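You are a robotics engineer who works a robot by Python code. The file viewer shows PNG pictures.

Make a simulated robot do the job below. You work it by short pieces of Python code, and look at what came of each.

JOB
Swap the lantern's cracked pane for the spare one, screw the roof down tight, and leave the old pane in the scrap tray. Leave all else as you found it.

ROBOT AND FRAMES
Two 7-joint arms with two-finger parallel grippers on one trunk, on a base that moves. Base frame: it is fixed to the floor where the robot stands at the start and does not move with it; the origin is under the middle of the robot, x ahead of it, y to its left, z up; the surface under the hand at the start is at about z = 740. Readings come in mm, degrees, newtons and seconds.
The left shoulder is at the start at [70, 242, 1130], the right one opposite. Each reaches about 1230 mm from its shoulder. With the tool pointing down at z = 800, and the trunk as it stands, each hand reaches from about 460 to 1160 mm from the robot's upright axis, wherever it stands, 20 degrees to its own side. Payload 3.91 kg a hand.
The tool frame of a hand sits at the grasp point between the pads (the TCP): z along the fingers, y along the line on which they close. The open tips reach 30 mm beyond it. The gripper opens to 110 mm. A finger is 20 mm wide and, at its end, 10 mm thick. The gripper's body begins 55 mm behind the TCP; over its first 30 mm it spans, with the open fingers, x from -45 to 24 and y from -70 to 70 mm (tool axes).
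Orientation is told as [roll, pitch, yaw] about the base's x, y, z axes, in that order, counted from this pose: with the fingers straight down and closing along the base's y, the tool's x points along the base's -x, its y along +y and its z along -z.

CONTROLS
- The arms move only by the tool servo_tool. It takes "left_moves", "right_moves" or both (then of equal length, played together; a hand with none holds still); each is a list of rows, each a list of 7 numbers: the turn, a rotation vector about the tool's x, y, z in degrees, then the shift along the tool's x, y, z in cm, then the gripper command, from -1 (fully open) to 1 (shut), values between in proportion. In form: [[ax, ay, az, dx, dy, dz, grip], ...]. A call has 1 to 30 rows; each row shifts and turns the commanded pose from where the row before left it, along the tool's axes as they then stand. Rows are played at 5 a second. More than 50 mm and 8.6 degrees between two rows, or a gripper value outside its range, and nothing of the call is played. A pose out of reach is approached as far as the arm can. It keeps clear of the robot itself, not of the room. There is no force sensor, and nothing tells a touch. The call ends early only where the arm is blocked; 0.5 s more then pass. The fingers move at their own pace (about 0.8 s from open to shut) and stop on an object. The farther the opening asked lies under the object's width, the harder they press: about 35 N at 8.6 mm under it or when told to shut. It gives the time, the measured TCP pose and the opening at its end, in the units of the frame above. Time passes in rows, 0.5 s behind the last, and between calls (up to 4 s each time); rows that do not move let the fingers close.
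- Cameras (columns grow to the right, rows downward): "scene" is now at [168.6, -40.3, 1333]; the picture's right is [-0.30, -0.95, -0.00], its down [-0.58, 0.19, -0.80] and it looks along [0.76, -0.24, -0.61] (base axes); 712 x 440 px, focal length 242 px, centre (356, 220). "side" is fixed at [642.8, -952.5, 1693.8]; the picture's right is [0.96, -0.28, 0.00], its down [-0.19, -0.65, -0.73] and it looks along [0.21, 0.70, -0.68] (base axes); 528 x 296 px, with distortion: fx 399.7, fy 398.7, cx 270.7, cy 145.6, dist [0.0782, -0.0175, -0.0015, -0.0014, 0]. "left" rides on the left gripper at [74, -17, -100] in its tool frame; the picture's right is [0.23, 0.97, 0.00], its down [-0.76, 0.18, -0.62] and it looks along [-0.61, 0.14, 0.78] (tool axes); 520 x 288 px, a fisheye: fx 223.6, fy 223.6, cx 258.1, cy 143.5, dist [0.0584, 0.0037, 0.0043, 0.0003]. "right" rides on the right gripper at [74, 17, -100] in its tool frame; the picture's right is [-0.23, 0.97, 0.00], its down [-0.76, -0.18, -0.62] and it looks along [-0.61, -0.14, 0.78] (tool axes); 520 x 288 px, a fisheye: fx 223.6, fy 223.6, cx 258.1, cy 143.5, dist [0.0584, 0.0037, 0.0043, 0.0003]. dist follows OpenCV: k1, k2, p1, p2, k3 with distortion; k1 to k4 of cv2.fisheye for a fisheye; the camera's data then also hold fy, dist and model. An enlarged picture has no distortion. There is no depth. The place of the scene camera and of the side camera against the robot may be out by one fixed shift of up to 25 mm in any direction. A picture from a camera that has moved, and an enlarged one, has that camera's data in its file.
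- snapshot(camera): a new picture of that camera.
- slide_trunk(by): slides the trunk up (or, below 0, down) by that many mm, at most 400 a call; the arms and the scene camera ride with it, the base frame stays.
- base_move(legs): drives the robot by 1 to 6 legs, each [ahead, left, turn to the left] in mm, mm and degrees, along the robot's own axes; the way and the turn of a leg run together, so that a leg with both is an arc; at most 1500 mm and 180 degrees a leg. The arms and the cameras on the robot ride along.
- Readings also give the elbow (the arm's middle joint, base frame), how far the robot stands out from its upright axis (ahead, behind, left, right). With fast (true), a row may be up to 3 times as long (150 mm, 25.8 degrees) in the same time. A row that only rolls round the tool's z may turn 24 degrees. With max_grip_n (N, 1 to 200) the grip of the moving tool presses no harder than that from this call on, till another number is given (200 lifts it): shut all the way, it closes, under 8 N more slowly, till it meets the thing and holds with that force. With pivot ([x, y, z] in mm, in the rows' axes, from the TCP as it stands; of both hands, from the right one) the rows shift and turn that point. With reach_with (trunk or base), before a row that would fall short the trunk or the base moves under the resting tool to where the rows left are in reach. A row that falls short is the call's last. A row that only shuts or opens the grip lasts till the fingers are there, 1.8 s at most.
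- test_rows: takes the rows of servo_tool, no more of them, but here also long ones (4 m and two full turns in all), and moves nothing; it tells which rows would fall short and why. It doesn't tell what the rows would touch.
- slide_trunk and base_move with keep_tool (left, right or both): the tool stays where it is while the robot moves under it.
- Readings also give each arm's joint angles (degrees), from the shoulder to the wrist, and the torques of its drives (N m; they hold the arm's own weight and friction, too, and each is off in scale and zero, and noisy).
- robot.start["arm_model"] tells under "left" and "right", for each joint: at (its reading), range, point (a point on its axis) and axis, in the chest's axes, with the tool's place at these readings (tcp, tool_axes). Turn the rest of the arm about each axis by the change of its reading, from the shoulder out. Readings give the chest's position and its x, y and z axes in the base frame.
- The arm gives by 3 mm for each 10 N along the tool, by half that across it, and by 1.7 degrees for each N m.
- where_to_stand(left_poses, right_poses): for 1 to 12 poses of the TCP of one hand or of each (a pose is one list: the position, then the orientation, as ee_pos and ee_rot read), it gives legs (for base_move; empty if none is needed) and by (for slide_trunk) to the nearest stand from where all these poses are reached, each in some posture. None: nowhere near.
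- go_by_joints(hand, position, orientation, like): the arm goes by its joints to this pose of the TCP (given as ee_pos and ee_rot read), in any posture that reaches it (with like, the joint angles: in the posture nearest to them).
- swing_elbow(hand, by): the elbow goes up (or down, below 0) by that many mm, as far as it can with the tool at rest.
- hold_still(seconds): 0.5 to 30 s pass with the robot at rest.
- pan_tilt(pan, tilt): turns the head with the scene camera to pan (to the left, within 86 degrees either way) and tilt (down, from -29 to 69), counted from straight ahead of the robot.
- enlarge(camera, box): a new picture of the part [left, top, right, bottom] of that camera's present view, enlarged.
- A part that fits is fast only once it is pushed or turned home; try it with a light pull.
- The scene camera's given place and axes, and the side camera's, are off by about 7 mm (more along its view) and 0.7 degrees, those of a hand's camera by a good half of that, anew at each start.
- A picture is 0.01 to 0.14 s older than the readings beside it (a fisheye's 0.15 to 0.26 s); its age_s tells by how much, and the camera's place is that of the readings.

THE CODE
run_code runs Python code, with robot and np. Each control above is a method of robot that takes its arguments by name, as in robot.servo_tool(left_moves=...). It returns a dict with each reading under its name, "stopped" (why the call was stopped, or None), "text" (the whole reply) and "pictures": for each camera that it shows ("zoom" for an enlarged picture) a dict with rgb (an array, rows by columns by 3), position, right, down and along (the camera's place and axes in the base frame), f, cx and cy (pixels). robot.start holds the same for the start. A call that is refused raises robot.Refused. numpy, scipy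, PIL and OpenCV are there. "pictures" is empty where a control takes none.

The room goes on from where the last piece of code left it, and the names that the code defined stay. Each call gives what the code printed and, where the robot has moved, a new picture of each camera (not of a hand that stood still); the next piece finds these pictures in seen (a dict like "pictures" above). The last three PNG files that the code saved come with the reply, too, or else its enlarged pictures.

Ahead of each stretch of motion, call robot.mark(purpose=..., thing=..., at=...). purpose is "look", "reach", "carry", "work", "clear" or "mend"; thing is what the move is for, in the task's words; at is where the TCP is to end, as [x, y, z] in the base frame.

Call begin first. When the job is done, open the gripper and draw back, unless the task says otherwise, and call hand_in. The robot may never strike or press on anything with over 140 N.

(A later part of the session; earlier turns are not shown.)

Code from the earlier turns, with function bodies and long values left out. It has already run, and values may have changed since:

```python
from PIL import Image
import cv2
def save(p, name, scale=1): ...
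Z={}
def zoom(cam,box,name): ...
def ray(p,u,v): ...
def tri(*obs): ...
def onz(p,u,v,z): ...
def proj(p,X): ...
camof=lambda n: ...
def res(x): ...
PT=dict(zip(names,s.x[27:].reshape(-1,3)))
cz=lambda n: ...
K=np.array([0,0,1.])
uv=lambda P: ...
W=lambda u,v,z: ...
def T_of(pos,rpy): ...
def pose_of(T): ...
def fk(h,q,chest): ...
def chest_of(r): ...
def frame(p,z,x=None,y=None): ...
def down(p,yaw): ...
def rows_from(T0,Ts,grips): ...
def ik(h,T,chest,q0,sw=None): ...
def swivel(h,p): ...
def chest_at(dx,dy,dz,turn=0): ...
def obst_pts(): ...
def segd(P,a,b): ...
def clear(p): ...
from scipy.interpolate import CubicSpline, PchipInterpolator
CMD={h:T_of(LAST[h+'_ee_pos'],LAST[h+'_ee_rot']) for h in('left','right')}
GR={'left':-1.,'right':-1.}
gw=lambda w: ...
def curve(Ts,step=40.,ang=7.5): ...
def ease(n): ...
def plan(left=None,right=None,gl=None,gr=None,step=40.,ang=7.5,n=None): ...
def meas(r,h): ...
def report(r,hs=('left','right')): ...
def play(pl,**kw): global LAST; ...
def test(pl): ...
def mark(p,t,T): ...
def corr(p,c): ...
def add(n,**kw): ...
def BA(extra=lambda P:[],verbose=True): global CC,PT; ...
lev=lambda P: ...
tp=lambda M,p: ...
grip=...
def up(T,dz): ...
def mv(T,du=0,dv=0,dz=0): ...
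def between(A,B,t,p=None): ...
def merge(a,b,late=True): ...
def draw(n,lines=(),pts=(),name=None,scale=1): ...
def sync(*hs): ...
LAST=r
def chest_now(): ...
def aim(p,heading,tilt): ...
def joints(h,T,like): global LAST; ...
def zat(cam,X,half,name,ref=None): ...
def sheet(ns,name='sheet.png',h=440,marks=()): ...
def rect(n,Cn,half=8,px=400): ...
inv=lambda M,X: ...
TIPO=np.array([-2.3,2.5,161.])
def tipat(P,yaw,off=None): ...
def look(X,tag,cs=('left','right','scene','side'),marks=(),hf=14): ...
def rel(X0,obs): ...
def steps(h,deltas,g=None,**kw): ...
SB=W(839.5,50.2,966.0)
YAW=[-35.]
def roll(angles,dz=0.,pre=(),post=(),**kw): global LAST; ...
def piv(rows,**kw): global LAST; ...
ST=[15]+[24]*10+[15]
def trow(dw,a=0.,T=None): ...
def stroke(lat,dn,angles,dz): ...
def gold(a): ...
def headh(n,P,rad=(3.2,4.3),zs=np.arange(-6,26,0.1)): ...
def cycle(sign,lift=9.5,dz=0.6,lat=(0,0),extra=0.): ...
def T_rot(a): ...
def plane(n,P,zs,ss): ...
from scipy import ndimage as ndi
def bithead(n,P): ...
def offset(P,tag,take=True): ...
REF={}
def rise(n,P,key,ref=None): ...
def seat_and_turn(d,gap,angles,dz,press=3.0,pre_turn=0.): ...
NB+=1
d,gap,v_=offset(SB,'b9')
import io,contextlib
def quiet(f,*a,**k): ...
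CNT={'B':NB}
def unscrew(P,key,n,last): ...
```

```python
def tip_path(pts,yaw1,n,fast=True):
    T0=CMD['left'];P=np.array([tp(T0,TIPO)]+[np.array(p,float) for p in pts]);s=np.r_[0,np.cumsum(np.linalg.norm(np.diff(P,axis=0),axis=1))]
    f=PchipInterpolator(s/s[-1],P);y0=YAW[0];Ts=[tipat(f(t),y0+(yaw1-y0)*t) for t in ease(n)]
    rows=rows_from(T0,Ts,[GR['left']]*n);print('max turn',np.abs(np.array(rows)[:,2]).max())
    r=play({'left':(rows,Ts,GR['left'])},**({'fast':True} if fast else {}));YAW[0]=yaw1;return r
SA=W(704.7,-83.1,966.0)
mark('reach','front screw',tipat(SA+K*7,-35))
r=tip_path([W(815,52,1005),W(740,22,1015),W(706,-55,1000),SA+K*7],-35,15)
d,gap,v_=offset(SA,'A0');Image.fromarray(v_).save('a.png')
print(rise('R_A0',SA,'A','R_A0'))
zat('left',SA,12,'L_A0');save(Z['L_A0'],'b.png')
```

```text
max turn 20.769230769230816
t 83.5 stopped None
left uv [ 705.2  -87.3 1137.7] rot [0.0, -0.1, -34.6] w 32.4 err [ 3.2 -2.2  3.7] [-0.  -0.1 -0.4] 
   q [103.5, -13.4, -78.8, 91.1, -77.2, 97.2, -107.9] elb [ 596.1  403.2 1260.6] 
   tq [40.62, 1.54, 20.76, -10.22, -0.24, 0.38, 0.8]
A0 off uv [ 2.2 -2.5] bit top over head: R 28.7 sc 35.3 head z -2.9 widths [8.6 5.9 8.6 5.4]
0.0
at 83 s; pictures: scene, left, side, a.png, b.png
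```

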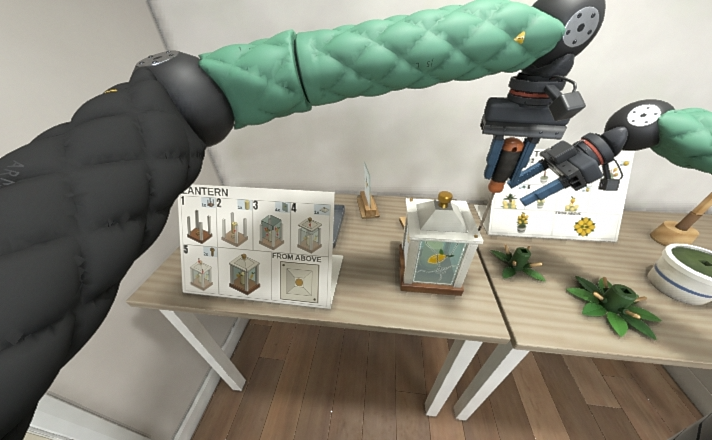

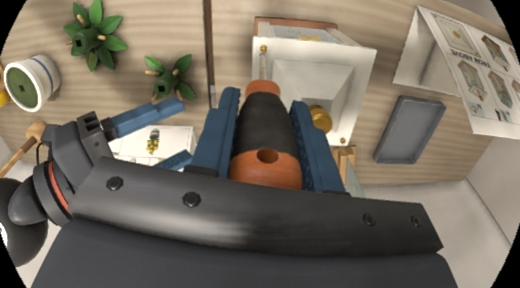

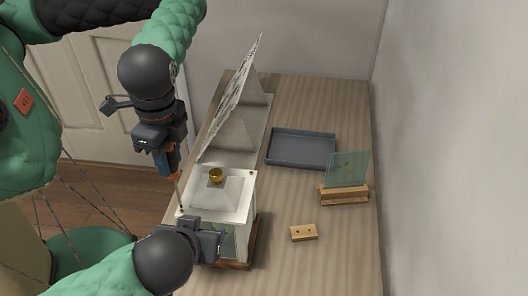

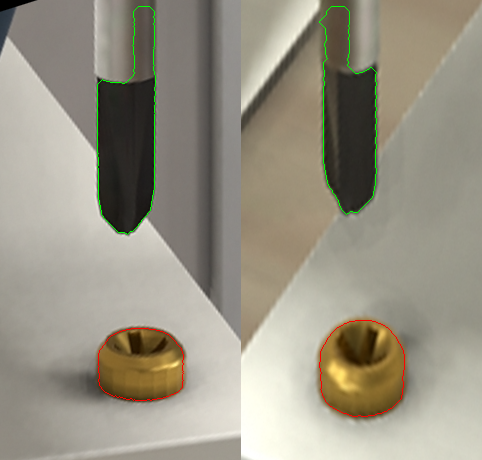

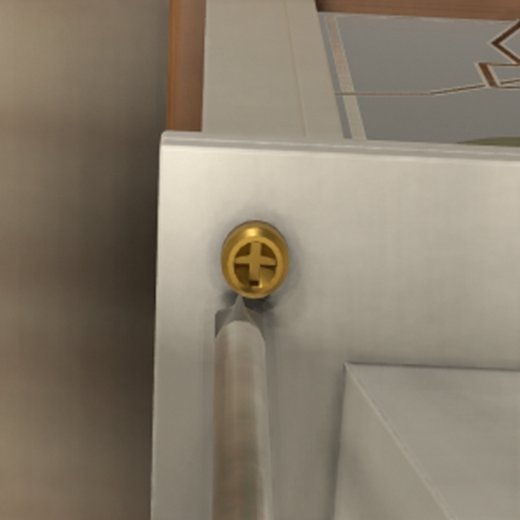

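```python
import inspect
def bithead(n,P):
    zs=np.arange(-12,34,.1);ss=np.arange(-12,12.01,.1);a,side=plane(n,P,zs,ss);a=a.astype(float)
    g=(gold(a)>.5)&(a.max(2)>60);g=ndi.binary_opening(ndi.binary_fill_holes(ndi.binary_closing(g,iterations=3)),iterations=4)
    l,k=ndi.label(g);g=l==1+np.argmax(ndi.sum(g,l,range(1,k+1)))
    w=g.sum(1);rows_=np.where(w>0.9*w.max())[0];hc=np.mean([(ss[g[i]].min()+ss[g[i]].max())/2 for i in rows_]);hz=zs[rows_].mean()
    lum=a.mean(2);dk=(lum<72)&(gold(a)<.3)&(zs[:,None]>hz+2.5);dk=ndi.binary_opening(ndi.binary_fill_holes(ndi.binary_closing(dk,iterations=8)),iterations=12)
    l,k=ndi.label(dk);dk=l==1+np.argmax(ndi.sum(dk,l,range(1,k+1)))
    w2=dk.sum(1);r2=np.where(w2>0.85*min(w2.max(),62))[0];bc=np.median([(ss[dk[i]].min()+ss[dk[i]].max())/2 for i in r2]);bz=zs[np.where(w2>0.6*min(w2.max(),62))[0][-1]]
    v=a.copy();v[g^ndi.binary_erosion(g)]=[255,0,0];v[dk^ndi.binary_erosion(dk)]=[0,255,0]
    ray_=P-cz(n)['position'];hh=np.hypot(*ray_[:2])
    return dict(side=side,off=bc-hc,hc=hc,hz=hz,bz=bz,hw=w.max()*.1,bw=w2.max()*.1,vis=v[::-1].astype('u1'),slope=np.r_[ray_[:2],0]/hh*(-ray_[2]/hh))
def offset(P,tag,take=True):
    if take: zat('right',P+K*6,17,'R_'+tag);zat('scene',P+K*6,12,'sc_'+tag)
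    a,b=bithead('R_'+tag,P),bithead('sc_'+tag,P)
    xy=np.linalg.solve(np.array([a['side'][:2],b['side'][:2]]),[a['off'],b['off']]);d=np.r_[xy,0]
    ga,gb=[x['bz']-x['hz']-d@x['slope'] for x in(a,b)]
    print(tag,'off uv',uv(d)[:2],'gap R %.1f sc %.1f'%(ga,gb),'widths',np.array([a['hw'],a['bw'],b['hw'],b['bw']]))
    return d,ga,np.hstack([a['vis'],b['vis']])
for t in['b3','b6','B7a']: offset(SB,t,False)
d,gap,v0=offset(SA,'A0',False)
mark('work','front screw',tipat(SA-K*5,235))
def seat_and_turn(d,gap,angles,dz,press=3.0,pre_turn=0.):
    dn=gap-15.1+press;k=2 if dn<13 else 3
    rows=[trow(W(0,0,-1)-d,pre_turn)]+[[0,0,0,0,0,(dn-1)/10/k,GR['left']]]*k
    tot=sum(abs(a) for a in angles)
    rows+=[[0,0,-float(a),0,0,-dz/10*abs(a)/tot,GR['left']] for a in angles]
    return piv(rows)
r=seat_and_turn(d,gap,[6,12,20]+[24]*9+[16],0.5,press=3.)
CNT['A']=1
d,gap,v_=offset(SA,'A1b');hA=rise('R_A1b',SA,'A');print(hA);Image.fromarray(np.hstack([v0,v_])).save('a.png')
```

```text
b3 off uv [0.  0.2] gap R 15.1 sc 14.4 widths [8.4 6.  8.4 5.9]
b6 off uv [-0.2 -0.1] gap R 15.1 sc 14.3 widths [8.4 6.  8.5 5.8]
B7a off uv [0.2 0.3] gap R 23.3 sc 22.1 widths [8.5 6.  8.5 5.8]
A0 off uv [ 2.2 -2.5] gap R 29.7 sc 27.5 widths [8.6 5.8 8.6 5.3]
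t 87.4 stopped None
left uv [ 703.   -80.2 1123.9] rot [0.8, -1.2, -124.9] w 32.4 err [ 2.6 -2.3  7. ] [-0.8 -1.2 -0.1] 
   q [132.0, -12.9, -104.0, 93.1, -47.4, 67.1, 147.8] elb [ 493.1  362.5 1476.3] 
   tq [31.95, 8.97, 10.6, -14.21, -0.29, 2.4, 0.63]
tip [706.6 -86.7 963. ] cmd tip [702.5 -80.6 955.9] yaw 235.0
A1b off uv [-0.2  0.3] gap R 15.0 sc 14.6 widths [8.6 6.4 8.5 5.5]
0.0
at 87 s; pictures: scene, left, side, a.png
```

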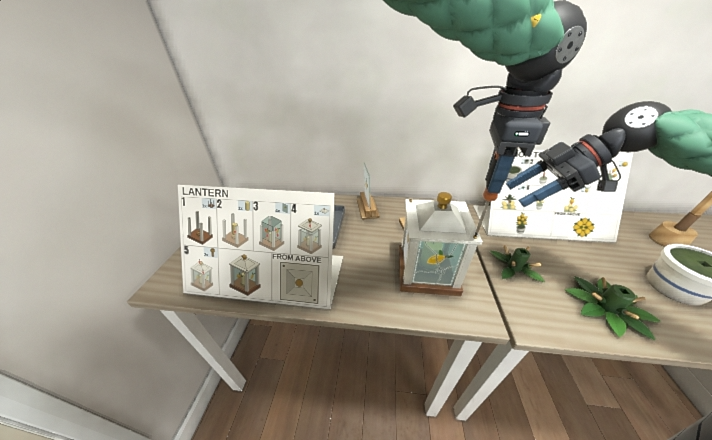

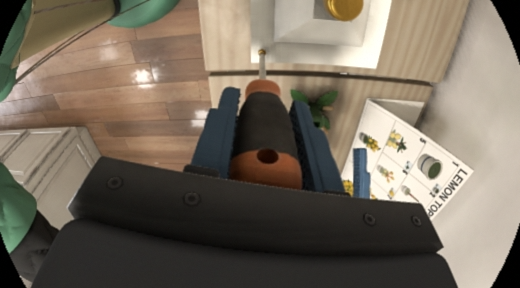

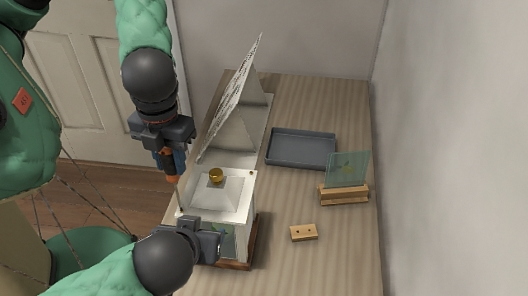

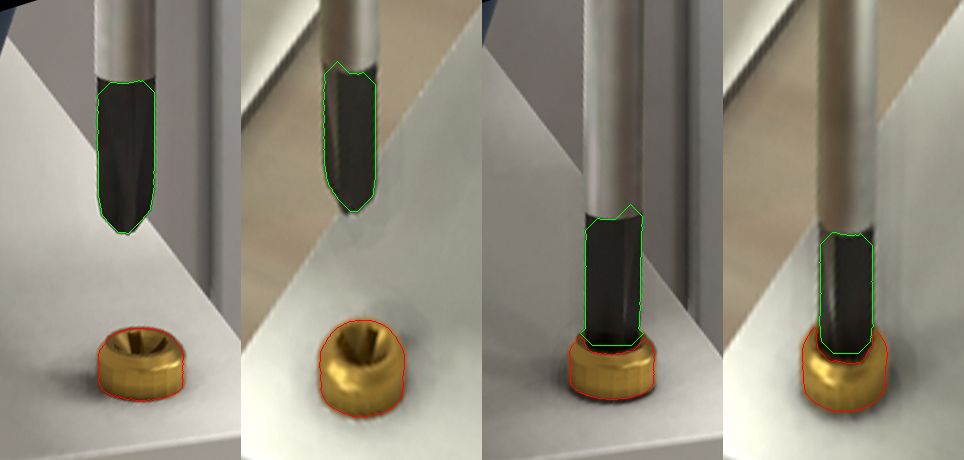

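```python
zerr=lambda:(meas(LAST,'left')[2,3]-CMD['left'][2,3])
def unscrew(P,key,n,last):
    vis=[]
    for i in range(n):
        L=max(zerr(),0)+6.
        r=quiet(roll,[-a for a in ST],pre=[L/2,L/2]);CNT[key]+=1;tag='%s%da'%(key,CNT[key])
        d,gap,v_=offset(P+K*max(last,0),tag);h=rise('R_'+tag,P,key);vis.append(v_);print('   lifted: rise',h,'zerr %.1f'%zerr())
        if r['stopped'] or gap<18 or h>last+2 or np.linalg.norm(d)>6: print('STOP after lift');break
        r=quiet(seat_and_turn,d,gap,ST,0.6,press=2.7-0.6*zerr());tag=tag[:-1]+'b'
        d,gap,v_=offset(P+K*max(last,0),tag);h=rise('R_'+tag,P,key);vis.append(v_);print('   stroke',CNT[key],'rise',h,'q7',r['left_joint angles'][6],'zerr %.1f'%zerr())
        if r['stopped'] or gap>16.5 or h<last+0.3: print('STOP after stroke');last=h;break
        last=h
    Image.fromarray(np.hstack(vis[-4:])).save('a.png');return last
mark('work','front screw',tipat(SA,235))
hA=unscrew(SA,'A',5,hA)
```

```text
A2a off uv [-0.2  1.8] gap R 21.4 sc 20.7 widths [8.6 5.7 8.6 5.4]
   lifted: rise 0.5 zerr 2.0
A2b off uv [-0.1  0.1] gap R 15.1 sc 14.6 widths [8.5 6.6 8.4 5.5]
   stroke 2 rise 0.5 q7 144.5 zerr 1.4
A3a off uv [-0.1 -0.8] gap R 23.7 sc 22.3 widths [8.6 5.8 8.6 5.3]
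   lifted: rise 1.1 zerr 2.9
A3b off uv [-0.1  0.2] gap R 15.0 sc 14.7 widths [8.6 6.4 8.4 5.5]
   stroke 3 rise 1.2 q7 146.1 zerr 4.1
A4a off uv [ 0.  -0.8] gap R 24.8 sc 23.3 widths [8.6 5.8 8.6 5.4]
   lifted: rise 1.65 zerr 4.4
A4b off uv [-0.2  0.4] gap R 15.0 sc 14.7 widths [8.6 6.3 8.4 5.5]
   stroke 4 rise 1.8 q7 147.5 zerr 3.9
A5a off uv [1.4 1.4] gap R 23.7 sc 22.8 widths [8.6 5.7 8.7 5.4]
   lifted: rise 2.25 zerr 3.7
A5b off uv [-1.2  0.6] gap R 16.9 sc 16.7 widths [8.6 5.6 8.4 5.4]
   stroke 5 rise 2.2 q7 143.8 zerr 4.2
STOP after stroke
at 115 s; pictures: scene, left, side, a.png
```

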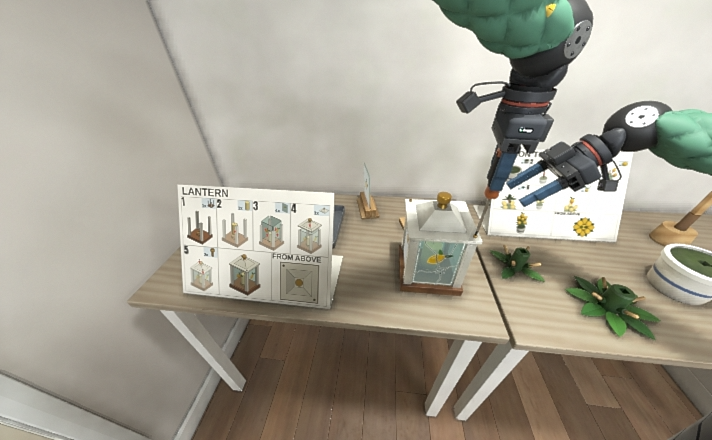

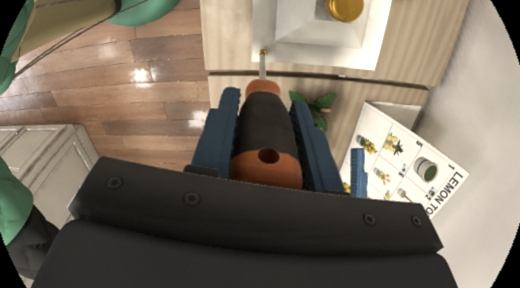

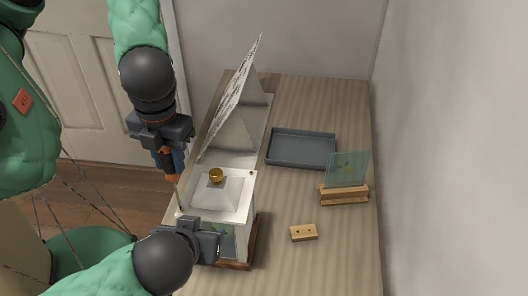

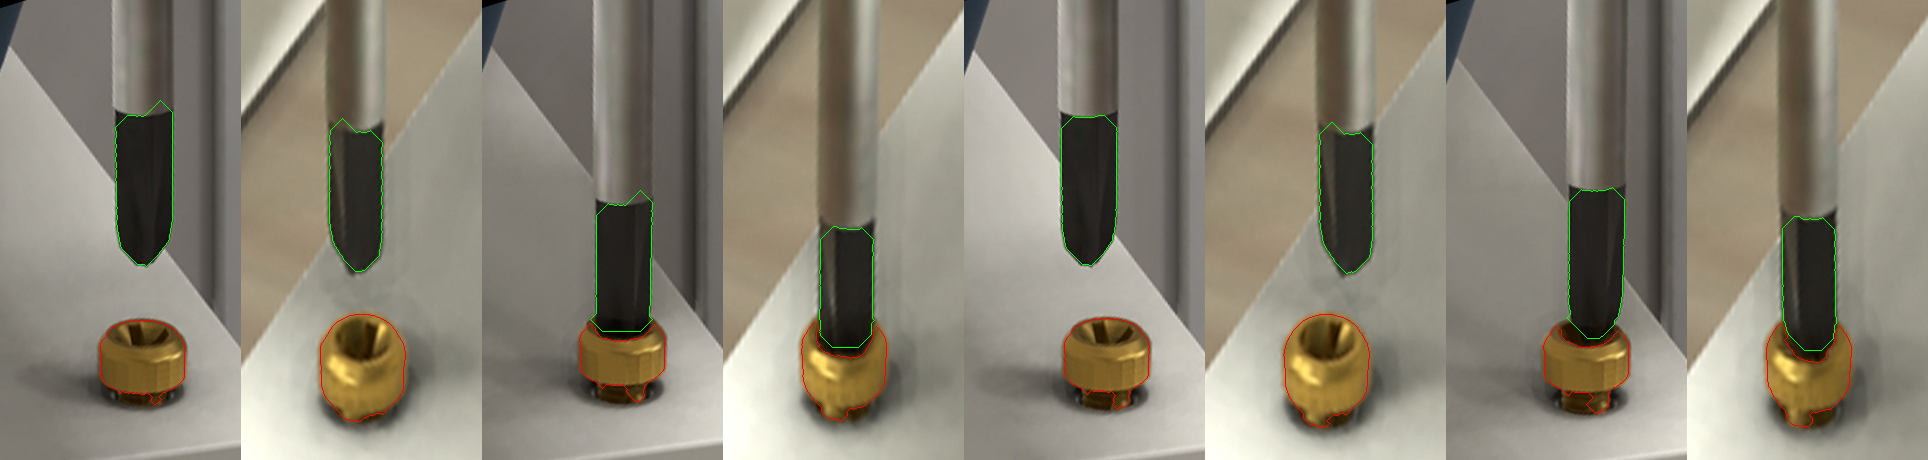

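```python
r=roll([-a for a in ST],pre=[3.5,3.5])
d,gap,v_=offset(SA+K*2,'A6a');h=rise('R_A6a',SA,'A');print(h);Image.fromarray(v_).save('a.png')
zat('left',SA+K*2,12,'L_A6');save(Z['L_A6'],'b.png')
```

```text
t 118.0 stopped None
left uv [ 701.8  -85.4 1133.9] rot [0.0, 0.2, -34.6] w 32.2 err [ 3.2 -1.   3.3] [ 0.   0.2 -0.4] 
   q [103.9, -12.9, -79.6, 91.9, -76.3, 96.3, -107.6] elb [ 593.6  405.8 1264.2] 
   tq [41.81, 0.92, 21.5, -10.68, 0.02, 0.76, 0.74]
tip [704.  -83.3 972.9] cmd tip [701.3 -82.4 969.6] yaw -35.0
A6a off uv [-3.4  0.1] gap R 21.7 sc 22.2 widths [8.6 7.5 8.6 5.4]
2.65
at 118 s; pictures: scene, left, side, a.png, b.png
```

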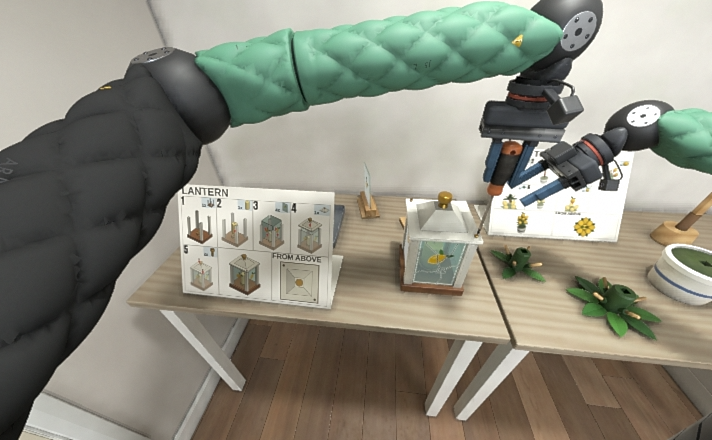

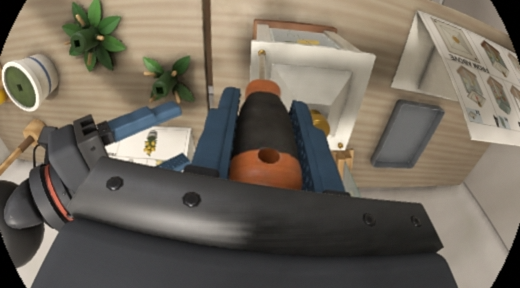

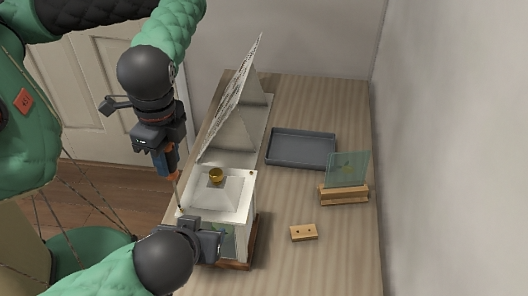

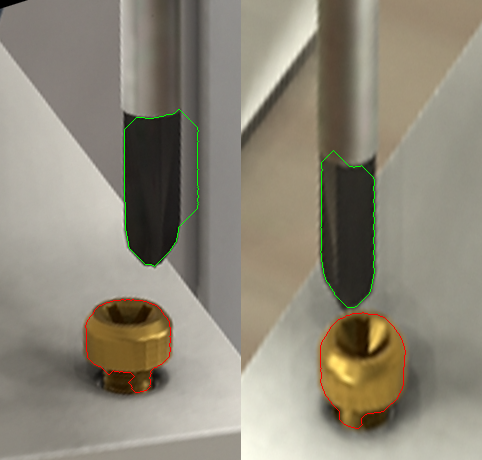

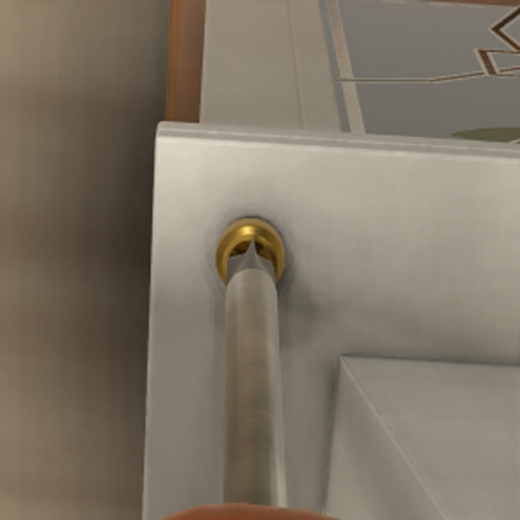

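```python
r=seat_and_turn(W(-2.5,-0.2,0),gap,[10,15]+[24]*10+[15],0.4,press=3.0,pre_turn=-10);CNT['A']=6
d,gap,v_=offset(SA+K*2,'A6b');h=rise('R_A6b',SA,'A');print(h);Image.fromarray(v_).save('a.png')
```

```text
Traceback (most recent call last):
  File "code47", line 2, in <module>
    r=seat_and_turn(W(-2.5,-0.2,0),gap,[10,15]+[24]*10+[15],0.4,press=3.0,pre_turn=-10);CNT['A']=6
  File "code44", line 29, in seat_and_turn
    return piv(rows)
  File "code34", line 11, in piv
    r=robot.servo_tool(left_moves=rows,pivot=[float(v) for v in TIPO],**kw);LAST=r
Refused: row 1 steps farther than a row can; nothing moved
at 118 s; pictures: scene, side
```

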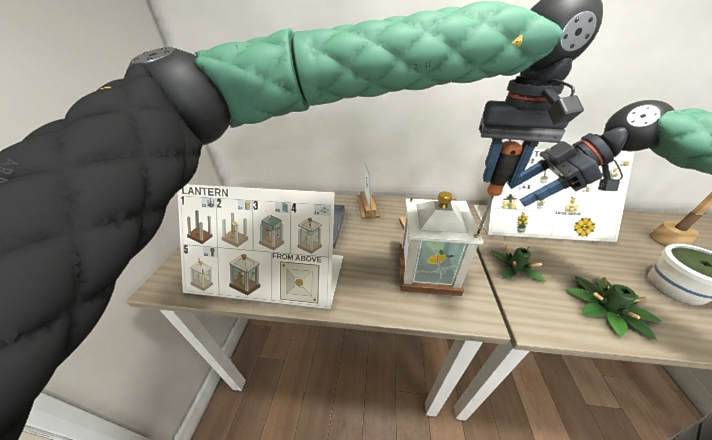

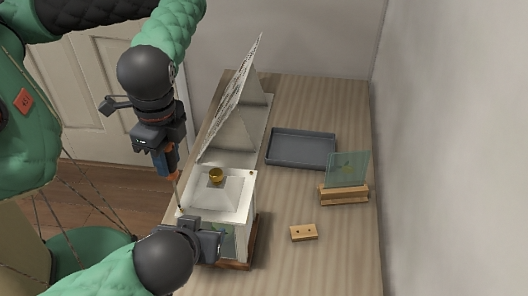

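```python
r=seat_and_turn(W(-2.5,-0.2,0),gap,[10,16]+[24]*10+[12],0.4,press=3.0,pre_turn=-8);CNT['A']=6
d,gap,v_=offset(SA+K*2,'A6b');h=rise('R_A6b',SA,'A');print(h);Image.fromarray(v_).save('a.png')
```

```text
t 121.5 stopped None
left uv [ 705.   -82.7 1127.4] rot [0.2, -0.7, -124.5] w 31.7 err [ 3.2 -3.3  6. ] [-0.2 -0.7 -0.5] 
   q [134.6, -13.9, -105.9, 92.4, -43.9, 66.1, 145.8] elb [ 478.1  347.9 1491.3] 
   tq [31.72, 14.02, 11.99, -16.24, -0.45, 1.56, 0.72]
tip [707.2 -87.5 966.4] cmd tip [703.8 -82.2 960.4] yaw 235.0
A6b off uv [-0.2  0.2] gap R 14.6 sc 14.5 widths [8.6 6.1 8.5 5.6]
2.5
at 122 s; pictures: scene, left, side, a.png
```

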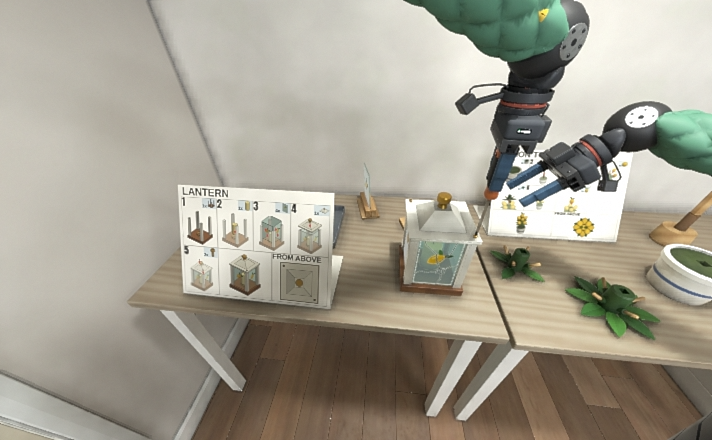

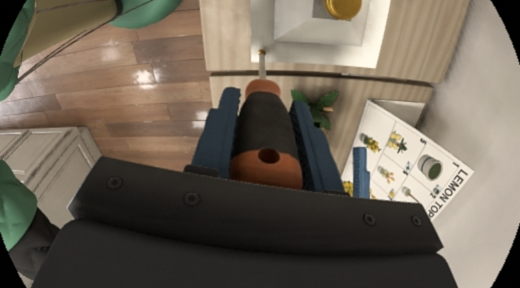

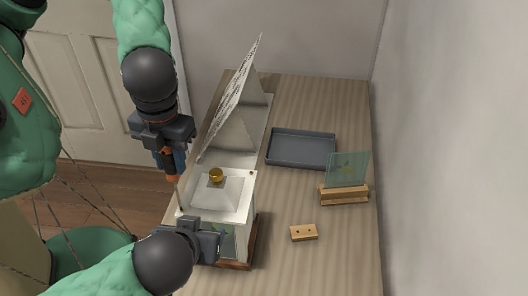

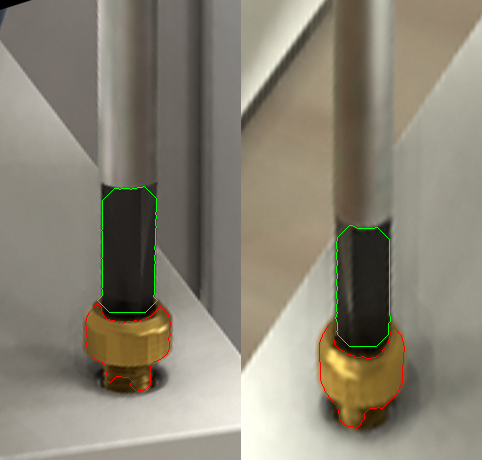

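```python
C=chest_now();q0=np.array(LAST['right_joint angles'])
KN=W(772,-16.3,1031);TK=down(KN,66)
q2,e,p=ik('right',up(TK,50),C,np.array([120,68,-130,136,90,-75,0.]),80);print(q2,e,uv(p[3]))
for t in np.linspace(0,1,7):
    F,p=fk('right',q0*(1-t)+q2*t,C);print('    ',uv(F[:3,3]),uv(F[:3,2]),'wr',uv(p[5]),'el',uv(p[3]))
LW=down(W(630,240,1200),235)
pl=plan(left=[up(CMD['left'],22),mv(CMD['left'],-25,60,60),LW]);print(test(pl))
mark('clear','screwdriver',LW);r=play(pl)
zat('right',SA+K*6,17,'R_A7');print(rise('R_A0',SA,'A'));sheet(['R_A7'],'a.png')
```

```text
[ 141.9   68.9 -131.   128.   108.4  -87.   -14. ] 0.001070237089156625 [ 616.8 -492.  1285.4]
     [ 784.4 -195.1 1050.5] [ 0.   0.7 -0.7] wr [ 783.2 -331.7 1182.4] el [ 384.5 -632.3 1146.7]
     [ 782.8 -144.  1037.3] [-0.1  0.7 -0.7] wr [ 800.1 -273.3 1175.4] el [ 440.6 -617.9 1124.9]
     [ 779.   -96.7 1033.2] [-0.2  0.6 -0.8] wr [ 809.8 -211.  1181.7] el [ 496.  -596.7 1123. ]
     [ 774.3  -57.7 1036.2] [-0.2  0.5 -0.9] wr [ 810.7 -150.3 1198. ] el [ 545.8 -571.2 1140.6]
     [ 770.6  -30.3 1045. ] [-0.2  0.3 -0.9] wr [ 803.3  -95.6 1220.3] el [ 585.  -543.9 1175.9]
     [ 769.6  -16.3 1059.5] [-0.1  0.2 -1. ] wr [ 789.6  -50.1 1245.3] el [ 609.7 -516.9 1225.6]
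     [ 772.   -16.3 1081. ] [-0. -0. -1.] wr [ 772.   -16.3 1270.9] el [ 616.8 -492.  1285.4]
every row is in reach
t 124.3 stopped None
left uv [ 630.3  239.7 1204.5] rot [0.0, 0.0, -124.7] w 31.7 err [ 0.3 -0.3  4.5] [ 0.   0.  -0.3] 
   q [139.7, 20.1, -110.9, 115.6, -47.2, 72.4, 135.3] elb [ 328.3  627.8 1523.9] 
   tq [34.23, -5.36, 14.92, -17.55, -0.14, 0.67, 0.72]
0.0
at 124 s; pictures: scene, left, side, a.png
```

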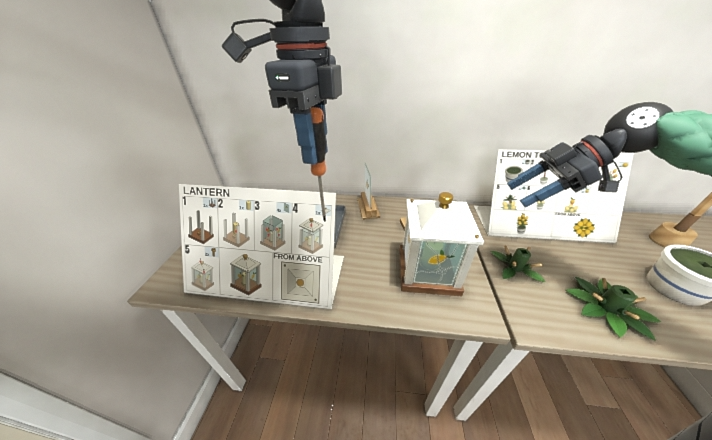

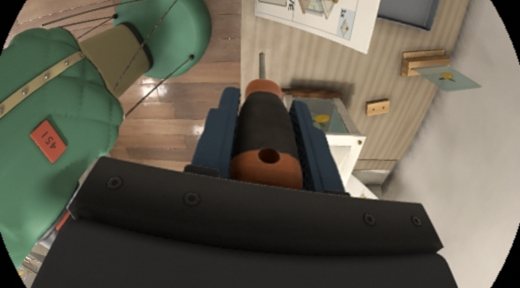

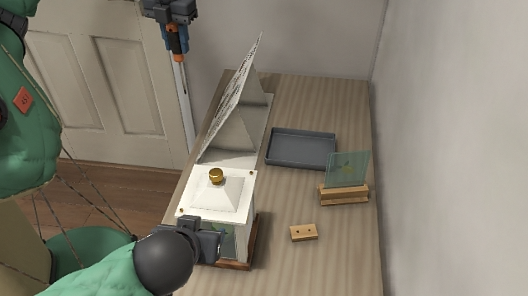

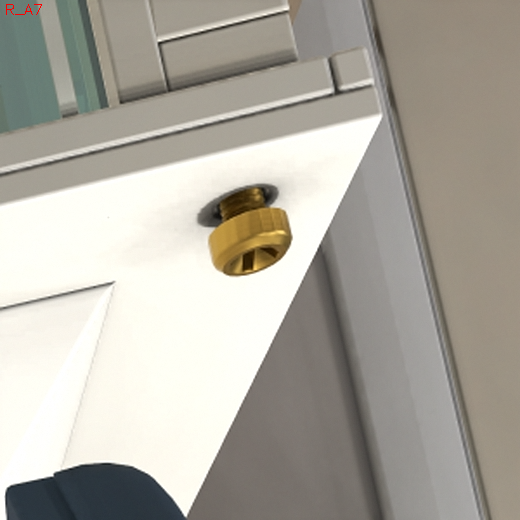

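```python
q2,e,p=ik('right',up(TK,85),C,np.array([120,68,-130,136,90,-75,0.]),86);print(q2,e,uv(p[3]))
for t in np.linspace(0,1,7):
    F,p=fk('right',q0*(1-t)+q2*t,C);print('    ',uv(F[:3,3]),uv(tp(F,(0,0,30))))
mark('reach','lantern roof',up(TK,85));r=joints('right',up(TK,85),q2)
zoom('right',[170,0,350,170],'R_k1');MR=meas(LAST,'right')
draw('R_k1',[(tp(MR,(0,0,0)),tp(MR,(0,0,88)))],[PT['knob'],tp(MR,(0,0,88)),PT['cFR'],PT['cBR'],PT['cFL'],PT['cBL']])
zoom('scene',[400,130,500,245],'sc_k1');draw('sc_k1',[(tp(MR,(0,0,0)),tp(MR,(0,0,88)))],[PT['knob'],PT['cFR'],PT['cBR'],PT['cFL'],PT['cBL']]+[tp(MR,(x,y,30)) for x in(-10,10) for y in(-32,32)])
```

```text
[ 133.7   70.7 -117.2  126.6  109.4  -93.9  -13. ] 0.0007583549670821184 [ 626.3 -493.  1259.8]
     [ 784.4 -195.1 1050.5] [ 784.5 -173.5 1029.6]
     [ 782.6 -149.8 1044.9] [ 779.9 -129.7 1022.8]
     [ 779.8 -108.2 1046.9] [ 775.1  -90.5 1023.2]
     [ 776.5  -72.7 1055.4] [ 771.   -58.4 1029.6]
     [ 773.8  -45.1 1069.7] [ 768.8  -35.1 1041.8]
     [ 772.2  -26.2 1089.7] [ 769.1  -21.  1060.3]
     [ 772.   -16.3 1116. ] [ 772.   -16.3 1086. ]
t 128.6 stopped None
right uv [ 770.5  -16.3 1116.5] rot [0.3, 0.3, 66.1] w 64.4 err [-1.5 -0.   0.5] [-0.3  0.3 -0.1] 
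   q [135.7, 71.1, -119.1, 127.0, 109.5, -93.7, -13.4] elb [ 614.5 -492.  1268.6] 
   tq [23.6, -23.92, 16.66, -3.4, 0.42, -0.21, 0.74]
at 129 s; pictures: scene, right, side, R_k1.png, sc_k1.png
```

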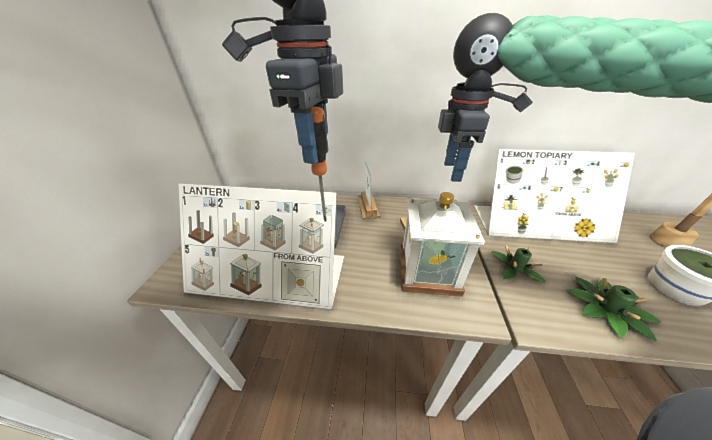

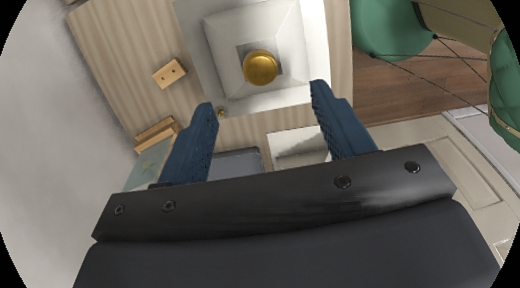

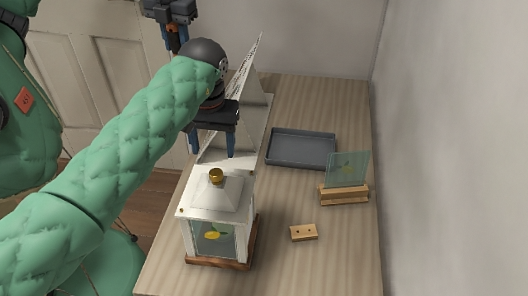

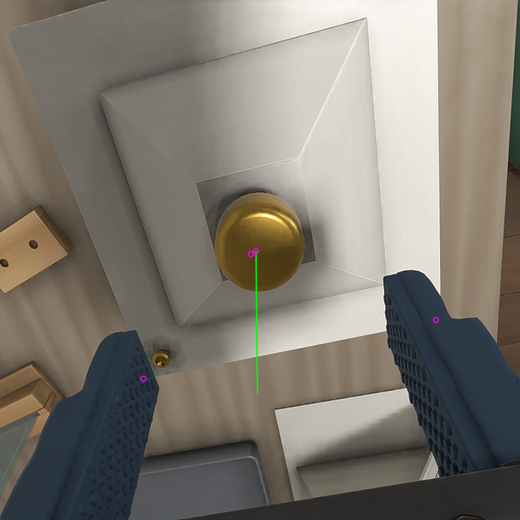

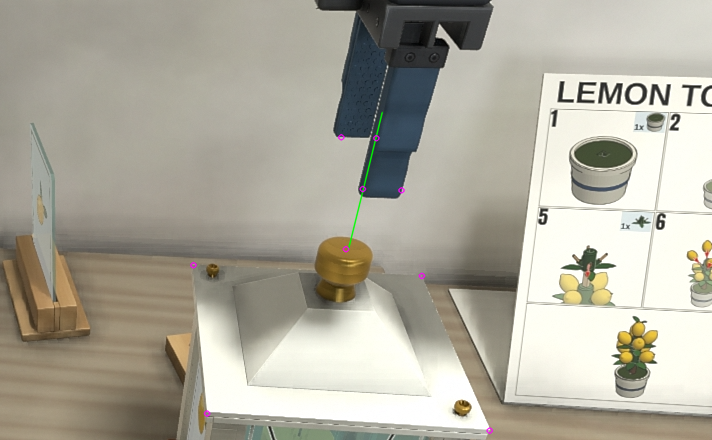

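```python
zoom('scene',[395,190,490,300],'sc_k2a')
mark('reach','lantern roof',TK)
r=play(plan(right=[mv(TK,0,0.5,0)],step=28,gr=gw(52)))
r=grip('right',1.)
KNOBM=meas(LAST,'right');KNOBC=CMD['right'].copy()
mark('carry','lantern roof',up(TK,10))
r=steps('right',[(0,0,2),(0,0,3),(0,0,4)])
zoom('scene',[395,190,490,300],'sc_k2b');sheet(['sc_k2a','sc_k2b'],'a.png')
zoom('side',[170,160,265,275],'sd_k2');save(Z['sd_k2'],'b.png',2)
```

```text
t 130.3 stopped None
right uv [ 772.9  -15.9 1033.5] rot [-0.1, 0.1, 66.1] w 52.5 err [ 0.9 -0.1  2.5] [ 0.1  0.1 -0.1] 
   q [131.5, 72.4, -123.9, 129.9, 102.2, -87.3, -12.7] elb [ 617.  -497.9 1241.6] 
   tq [22.58, -22.78, 17.01, -2.36, 0.2, -0.3, 0.6]
t 131.3 stopped None
right uv [ 773.5  -16.2 1033.6] rot [0.0, 0.0, 66.1] w 30.9 err [ 1.5 -0.4  2.6] [ 0.   0.  -0.1] 
   q [131.3, 72.5, -123.8, 129.8, 102.3, -87.3, -12.7] elb [ 617.  -497.9 1241.6] 
   tq [22.78, -23.58, 16.27, -1.36, 0.22, -0.24, 0.68]
t 132.3 stopped None
right uv [ 773.2  -18.  1039.5] rot [-0.2, 0.0, 66.1] w 30.9 err [ 1.2 -2.2 -0.5] [ 0.2 -0.  -0.1] 
   q [131.6, 72.6, -123.3, 129.8, 102.5, -87.8, -12.8] elb [ 616.7 -498.  1243.4] 
   tq [25.38, -25.82, 19.39, -2.31, 0.62, 0.23, 0.77]
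at 132 s; pictures: scene, right, side, a.png, b.png
```

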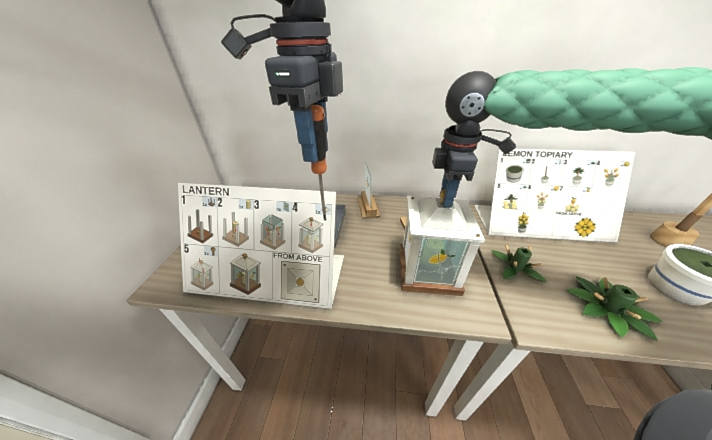

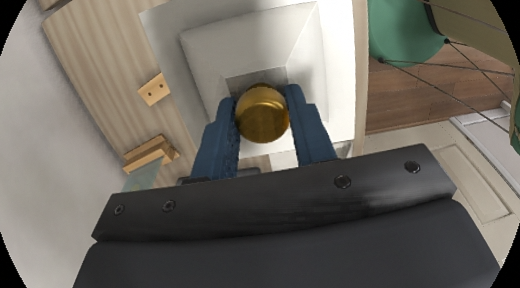

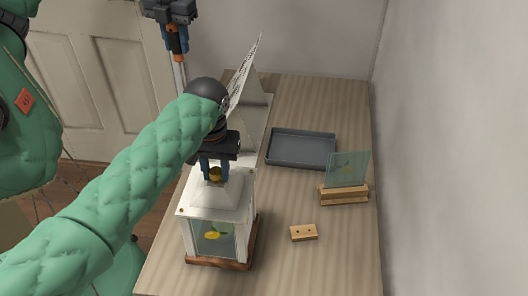

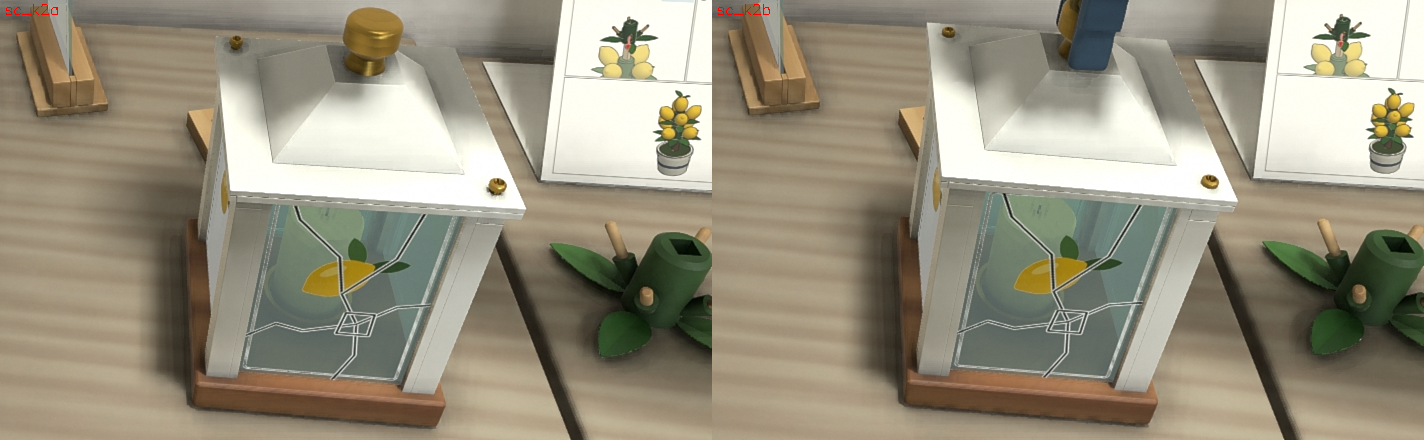

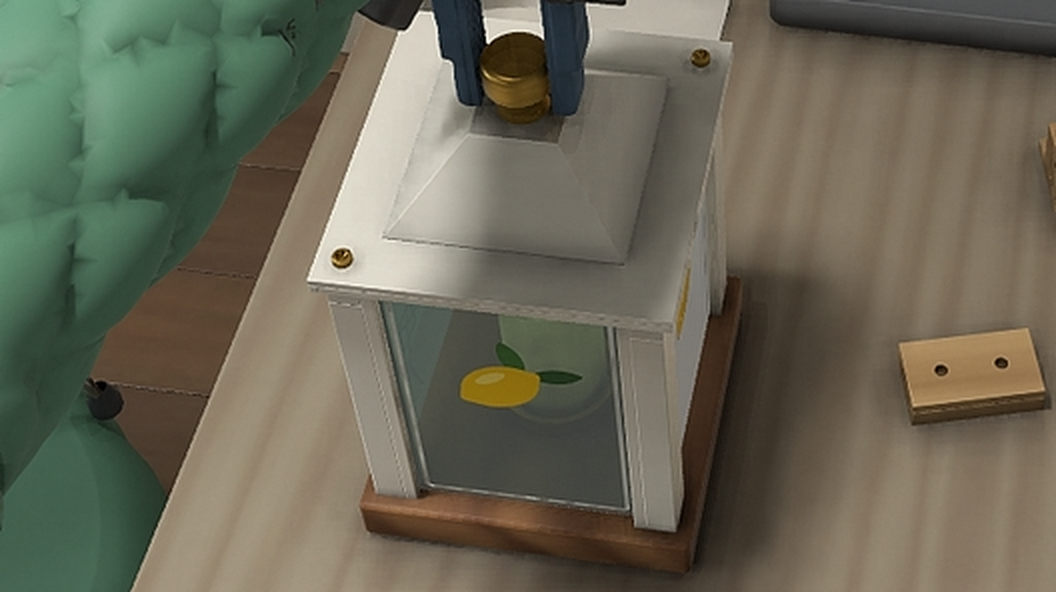

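```python
r=steps('right',[(0,1.5,3),(0,0,4)])
zoom('scene',[395,190,490,300],'sc_k2c');sheet(['sc_k2b','sc_k2c'],'a.png')
zat('scene',SA,14,'sc_k3a');zat('side',SA,20,'sd_k3a');sheet(['sc_k3a','sd_k3a'],'b.png')
```

```text
t 132.9 stopped None
right uv [ 771.9  -17.6 1045.3] rot [-0.4, 0.2, 66.0] w 30.9 err [-0.1 -3.3 -1.7] [ 0.4  0.2 -0. ] 
   q [131.9, 72.3, -122.8, 129.8, 103.1, -88.4, -12.4] elb [ 615.1 -494.8 1250.2] 
   tq [27.66, -24.57, 20.73, -3.07, 0.48, 0.55, 0.59]
at 133 s; pictures: scene, right, side, a.png, b.png
```

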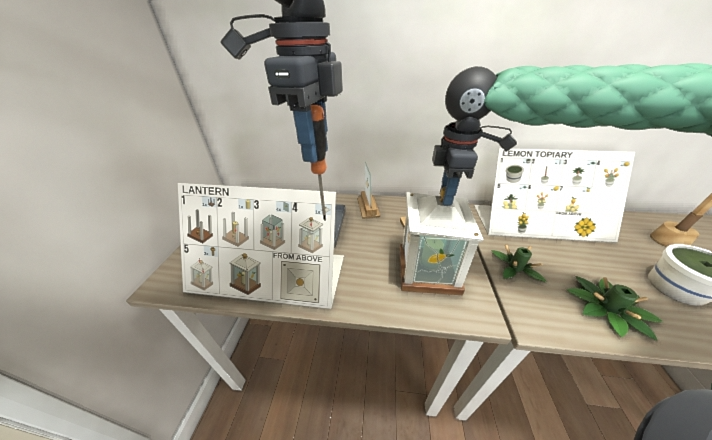

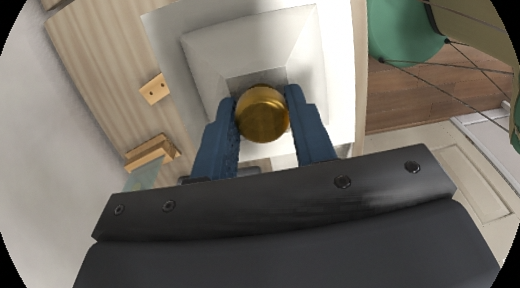

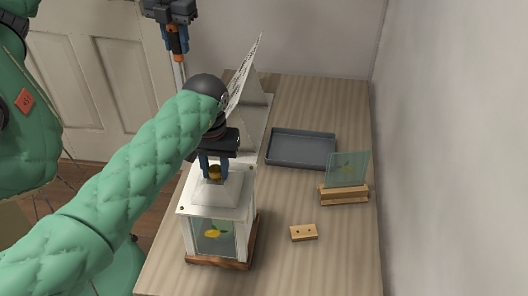

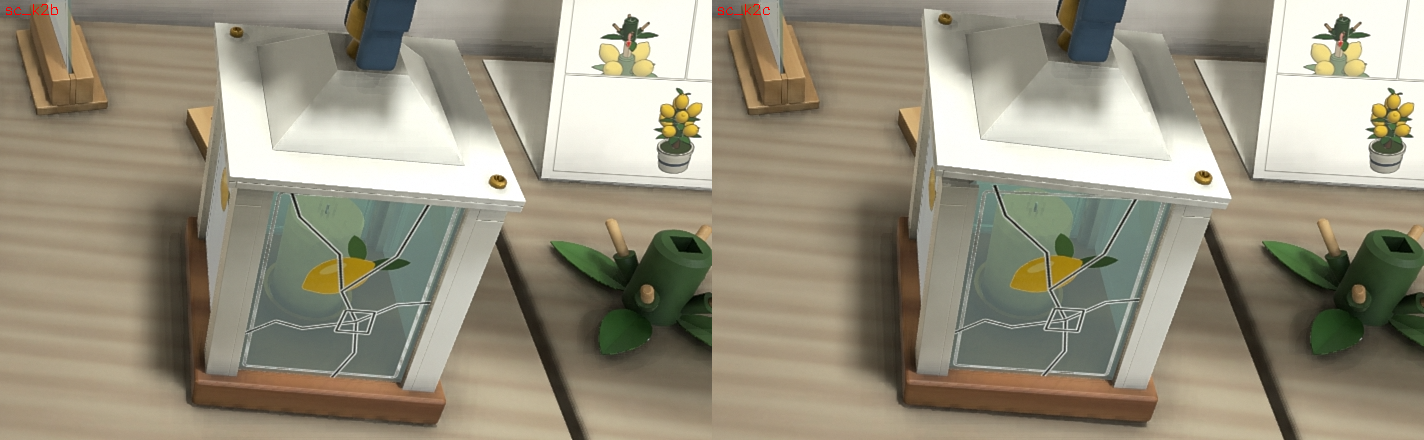

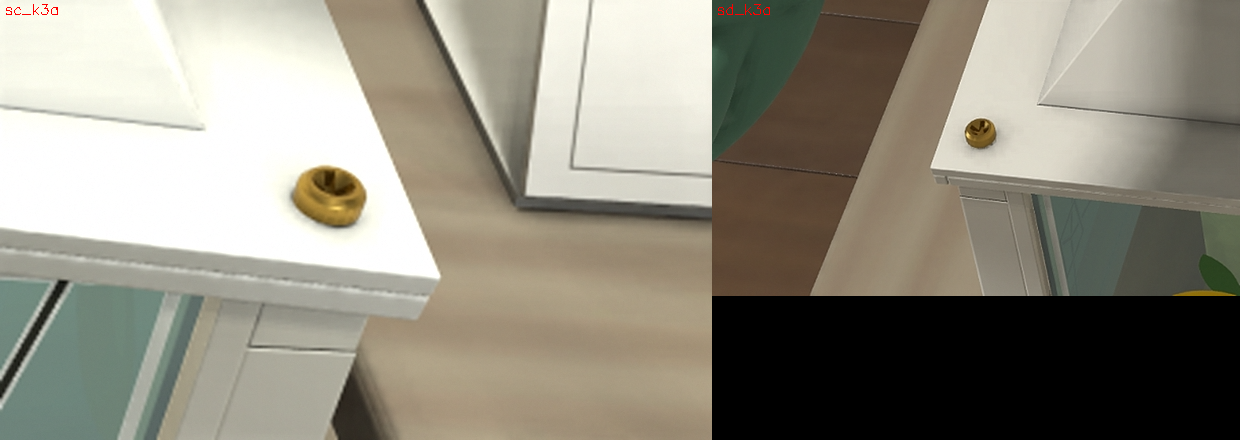

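```python
mark('mend','lantern roof',KNOBC)
r=steps('right',[(0,0,-4),(0,-0.5,-4),(0,0,-3),(0,0,-3),(0,0,-2)])
zoom('scene',[395,190,490,300],'sc_k2d');sheet(['sc_k2a','sc_k2d'],'a.png')
zat('scene',SA,14,'sc_k4a');zat('scene',SB,14,'sc_k4b');sheet(['sc_k4b','sc_k4a'],'b.png')
```

```text
t 134.1 stopped None
right uv [ 770.8  -15.2 1035.3] rot [0.0, 0.0, 66.2] w 30.8 err [-1.2 -0.4  4.3] [ 0.   0.  -0.2] 
   q [130.7, 72.3, -122.8, 129.7, 102.5, -87.5, -12.7] elb [ 619.7 -492.7 1244.7] 
   tq [16.54, -21.85, 10.18, 0.09, 0.74, -0.06, 0.72]
at 134 s; pictures: scene, right, side, a.png, b.png
```

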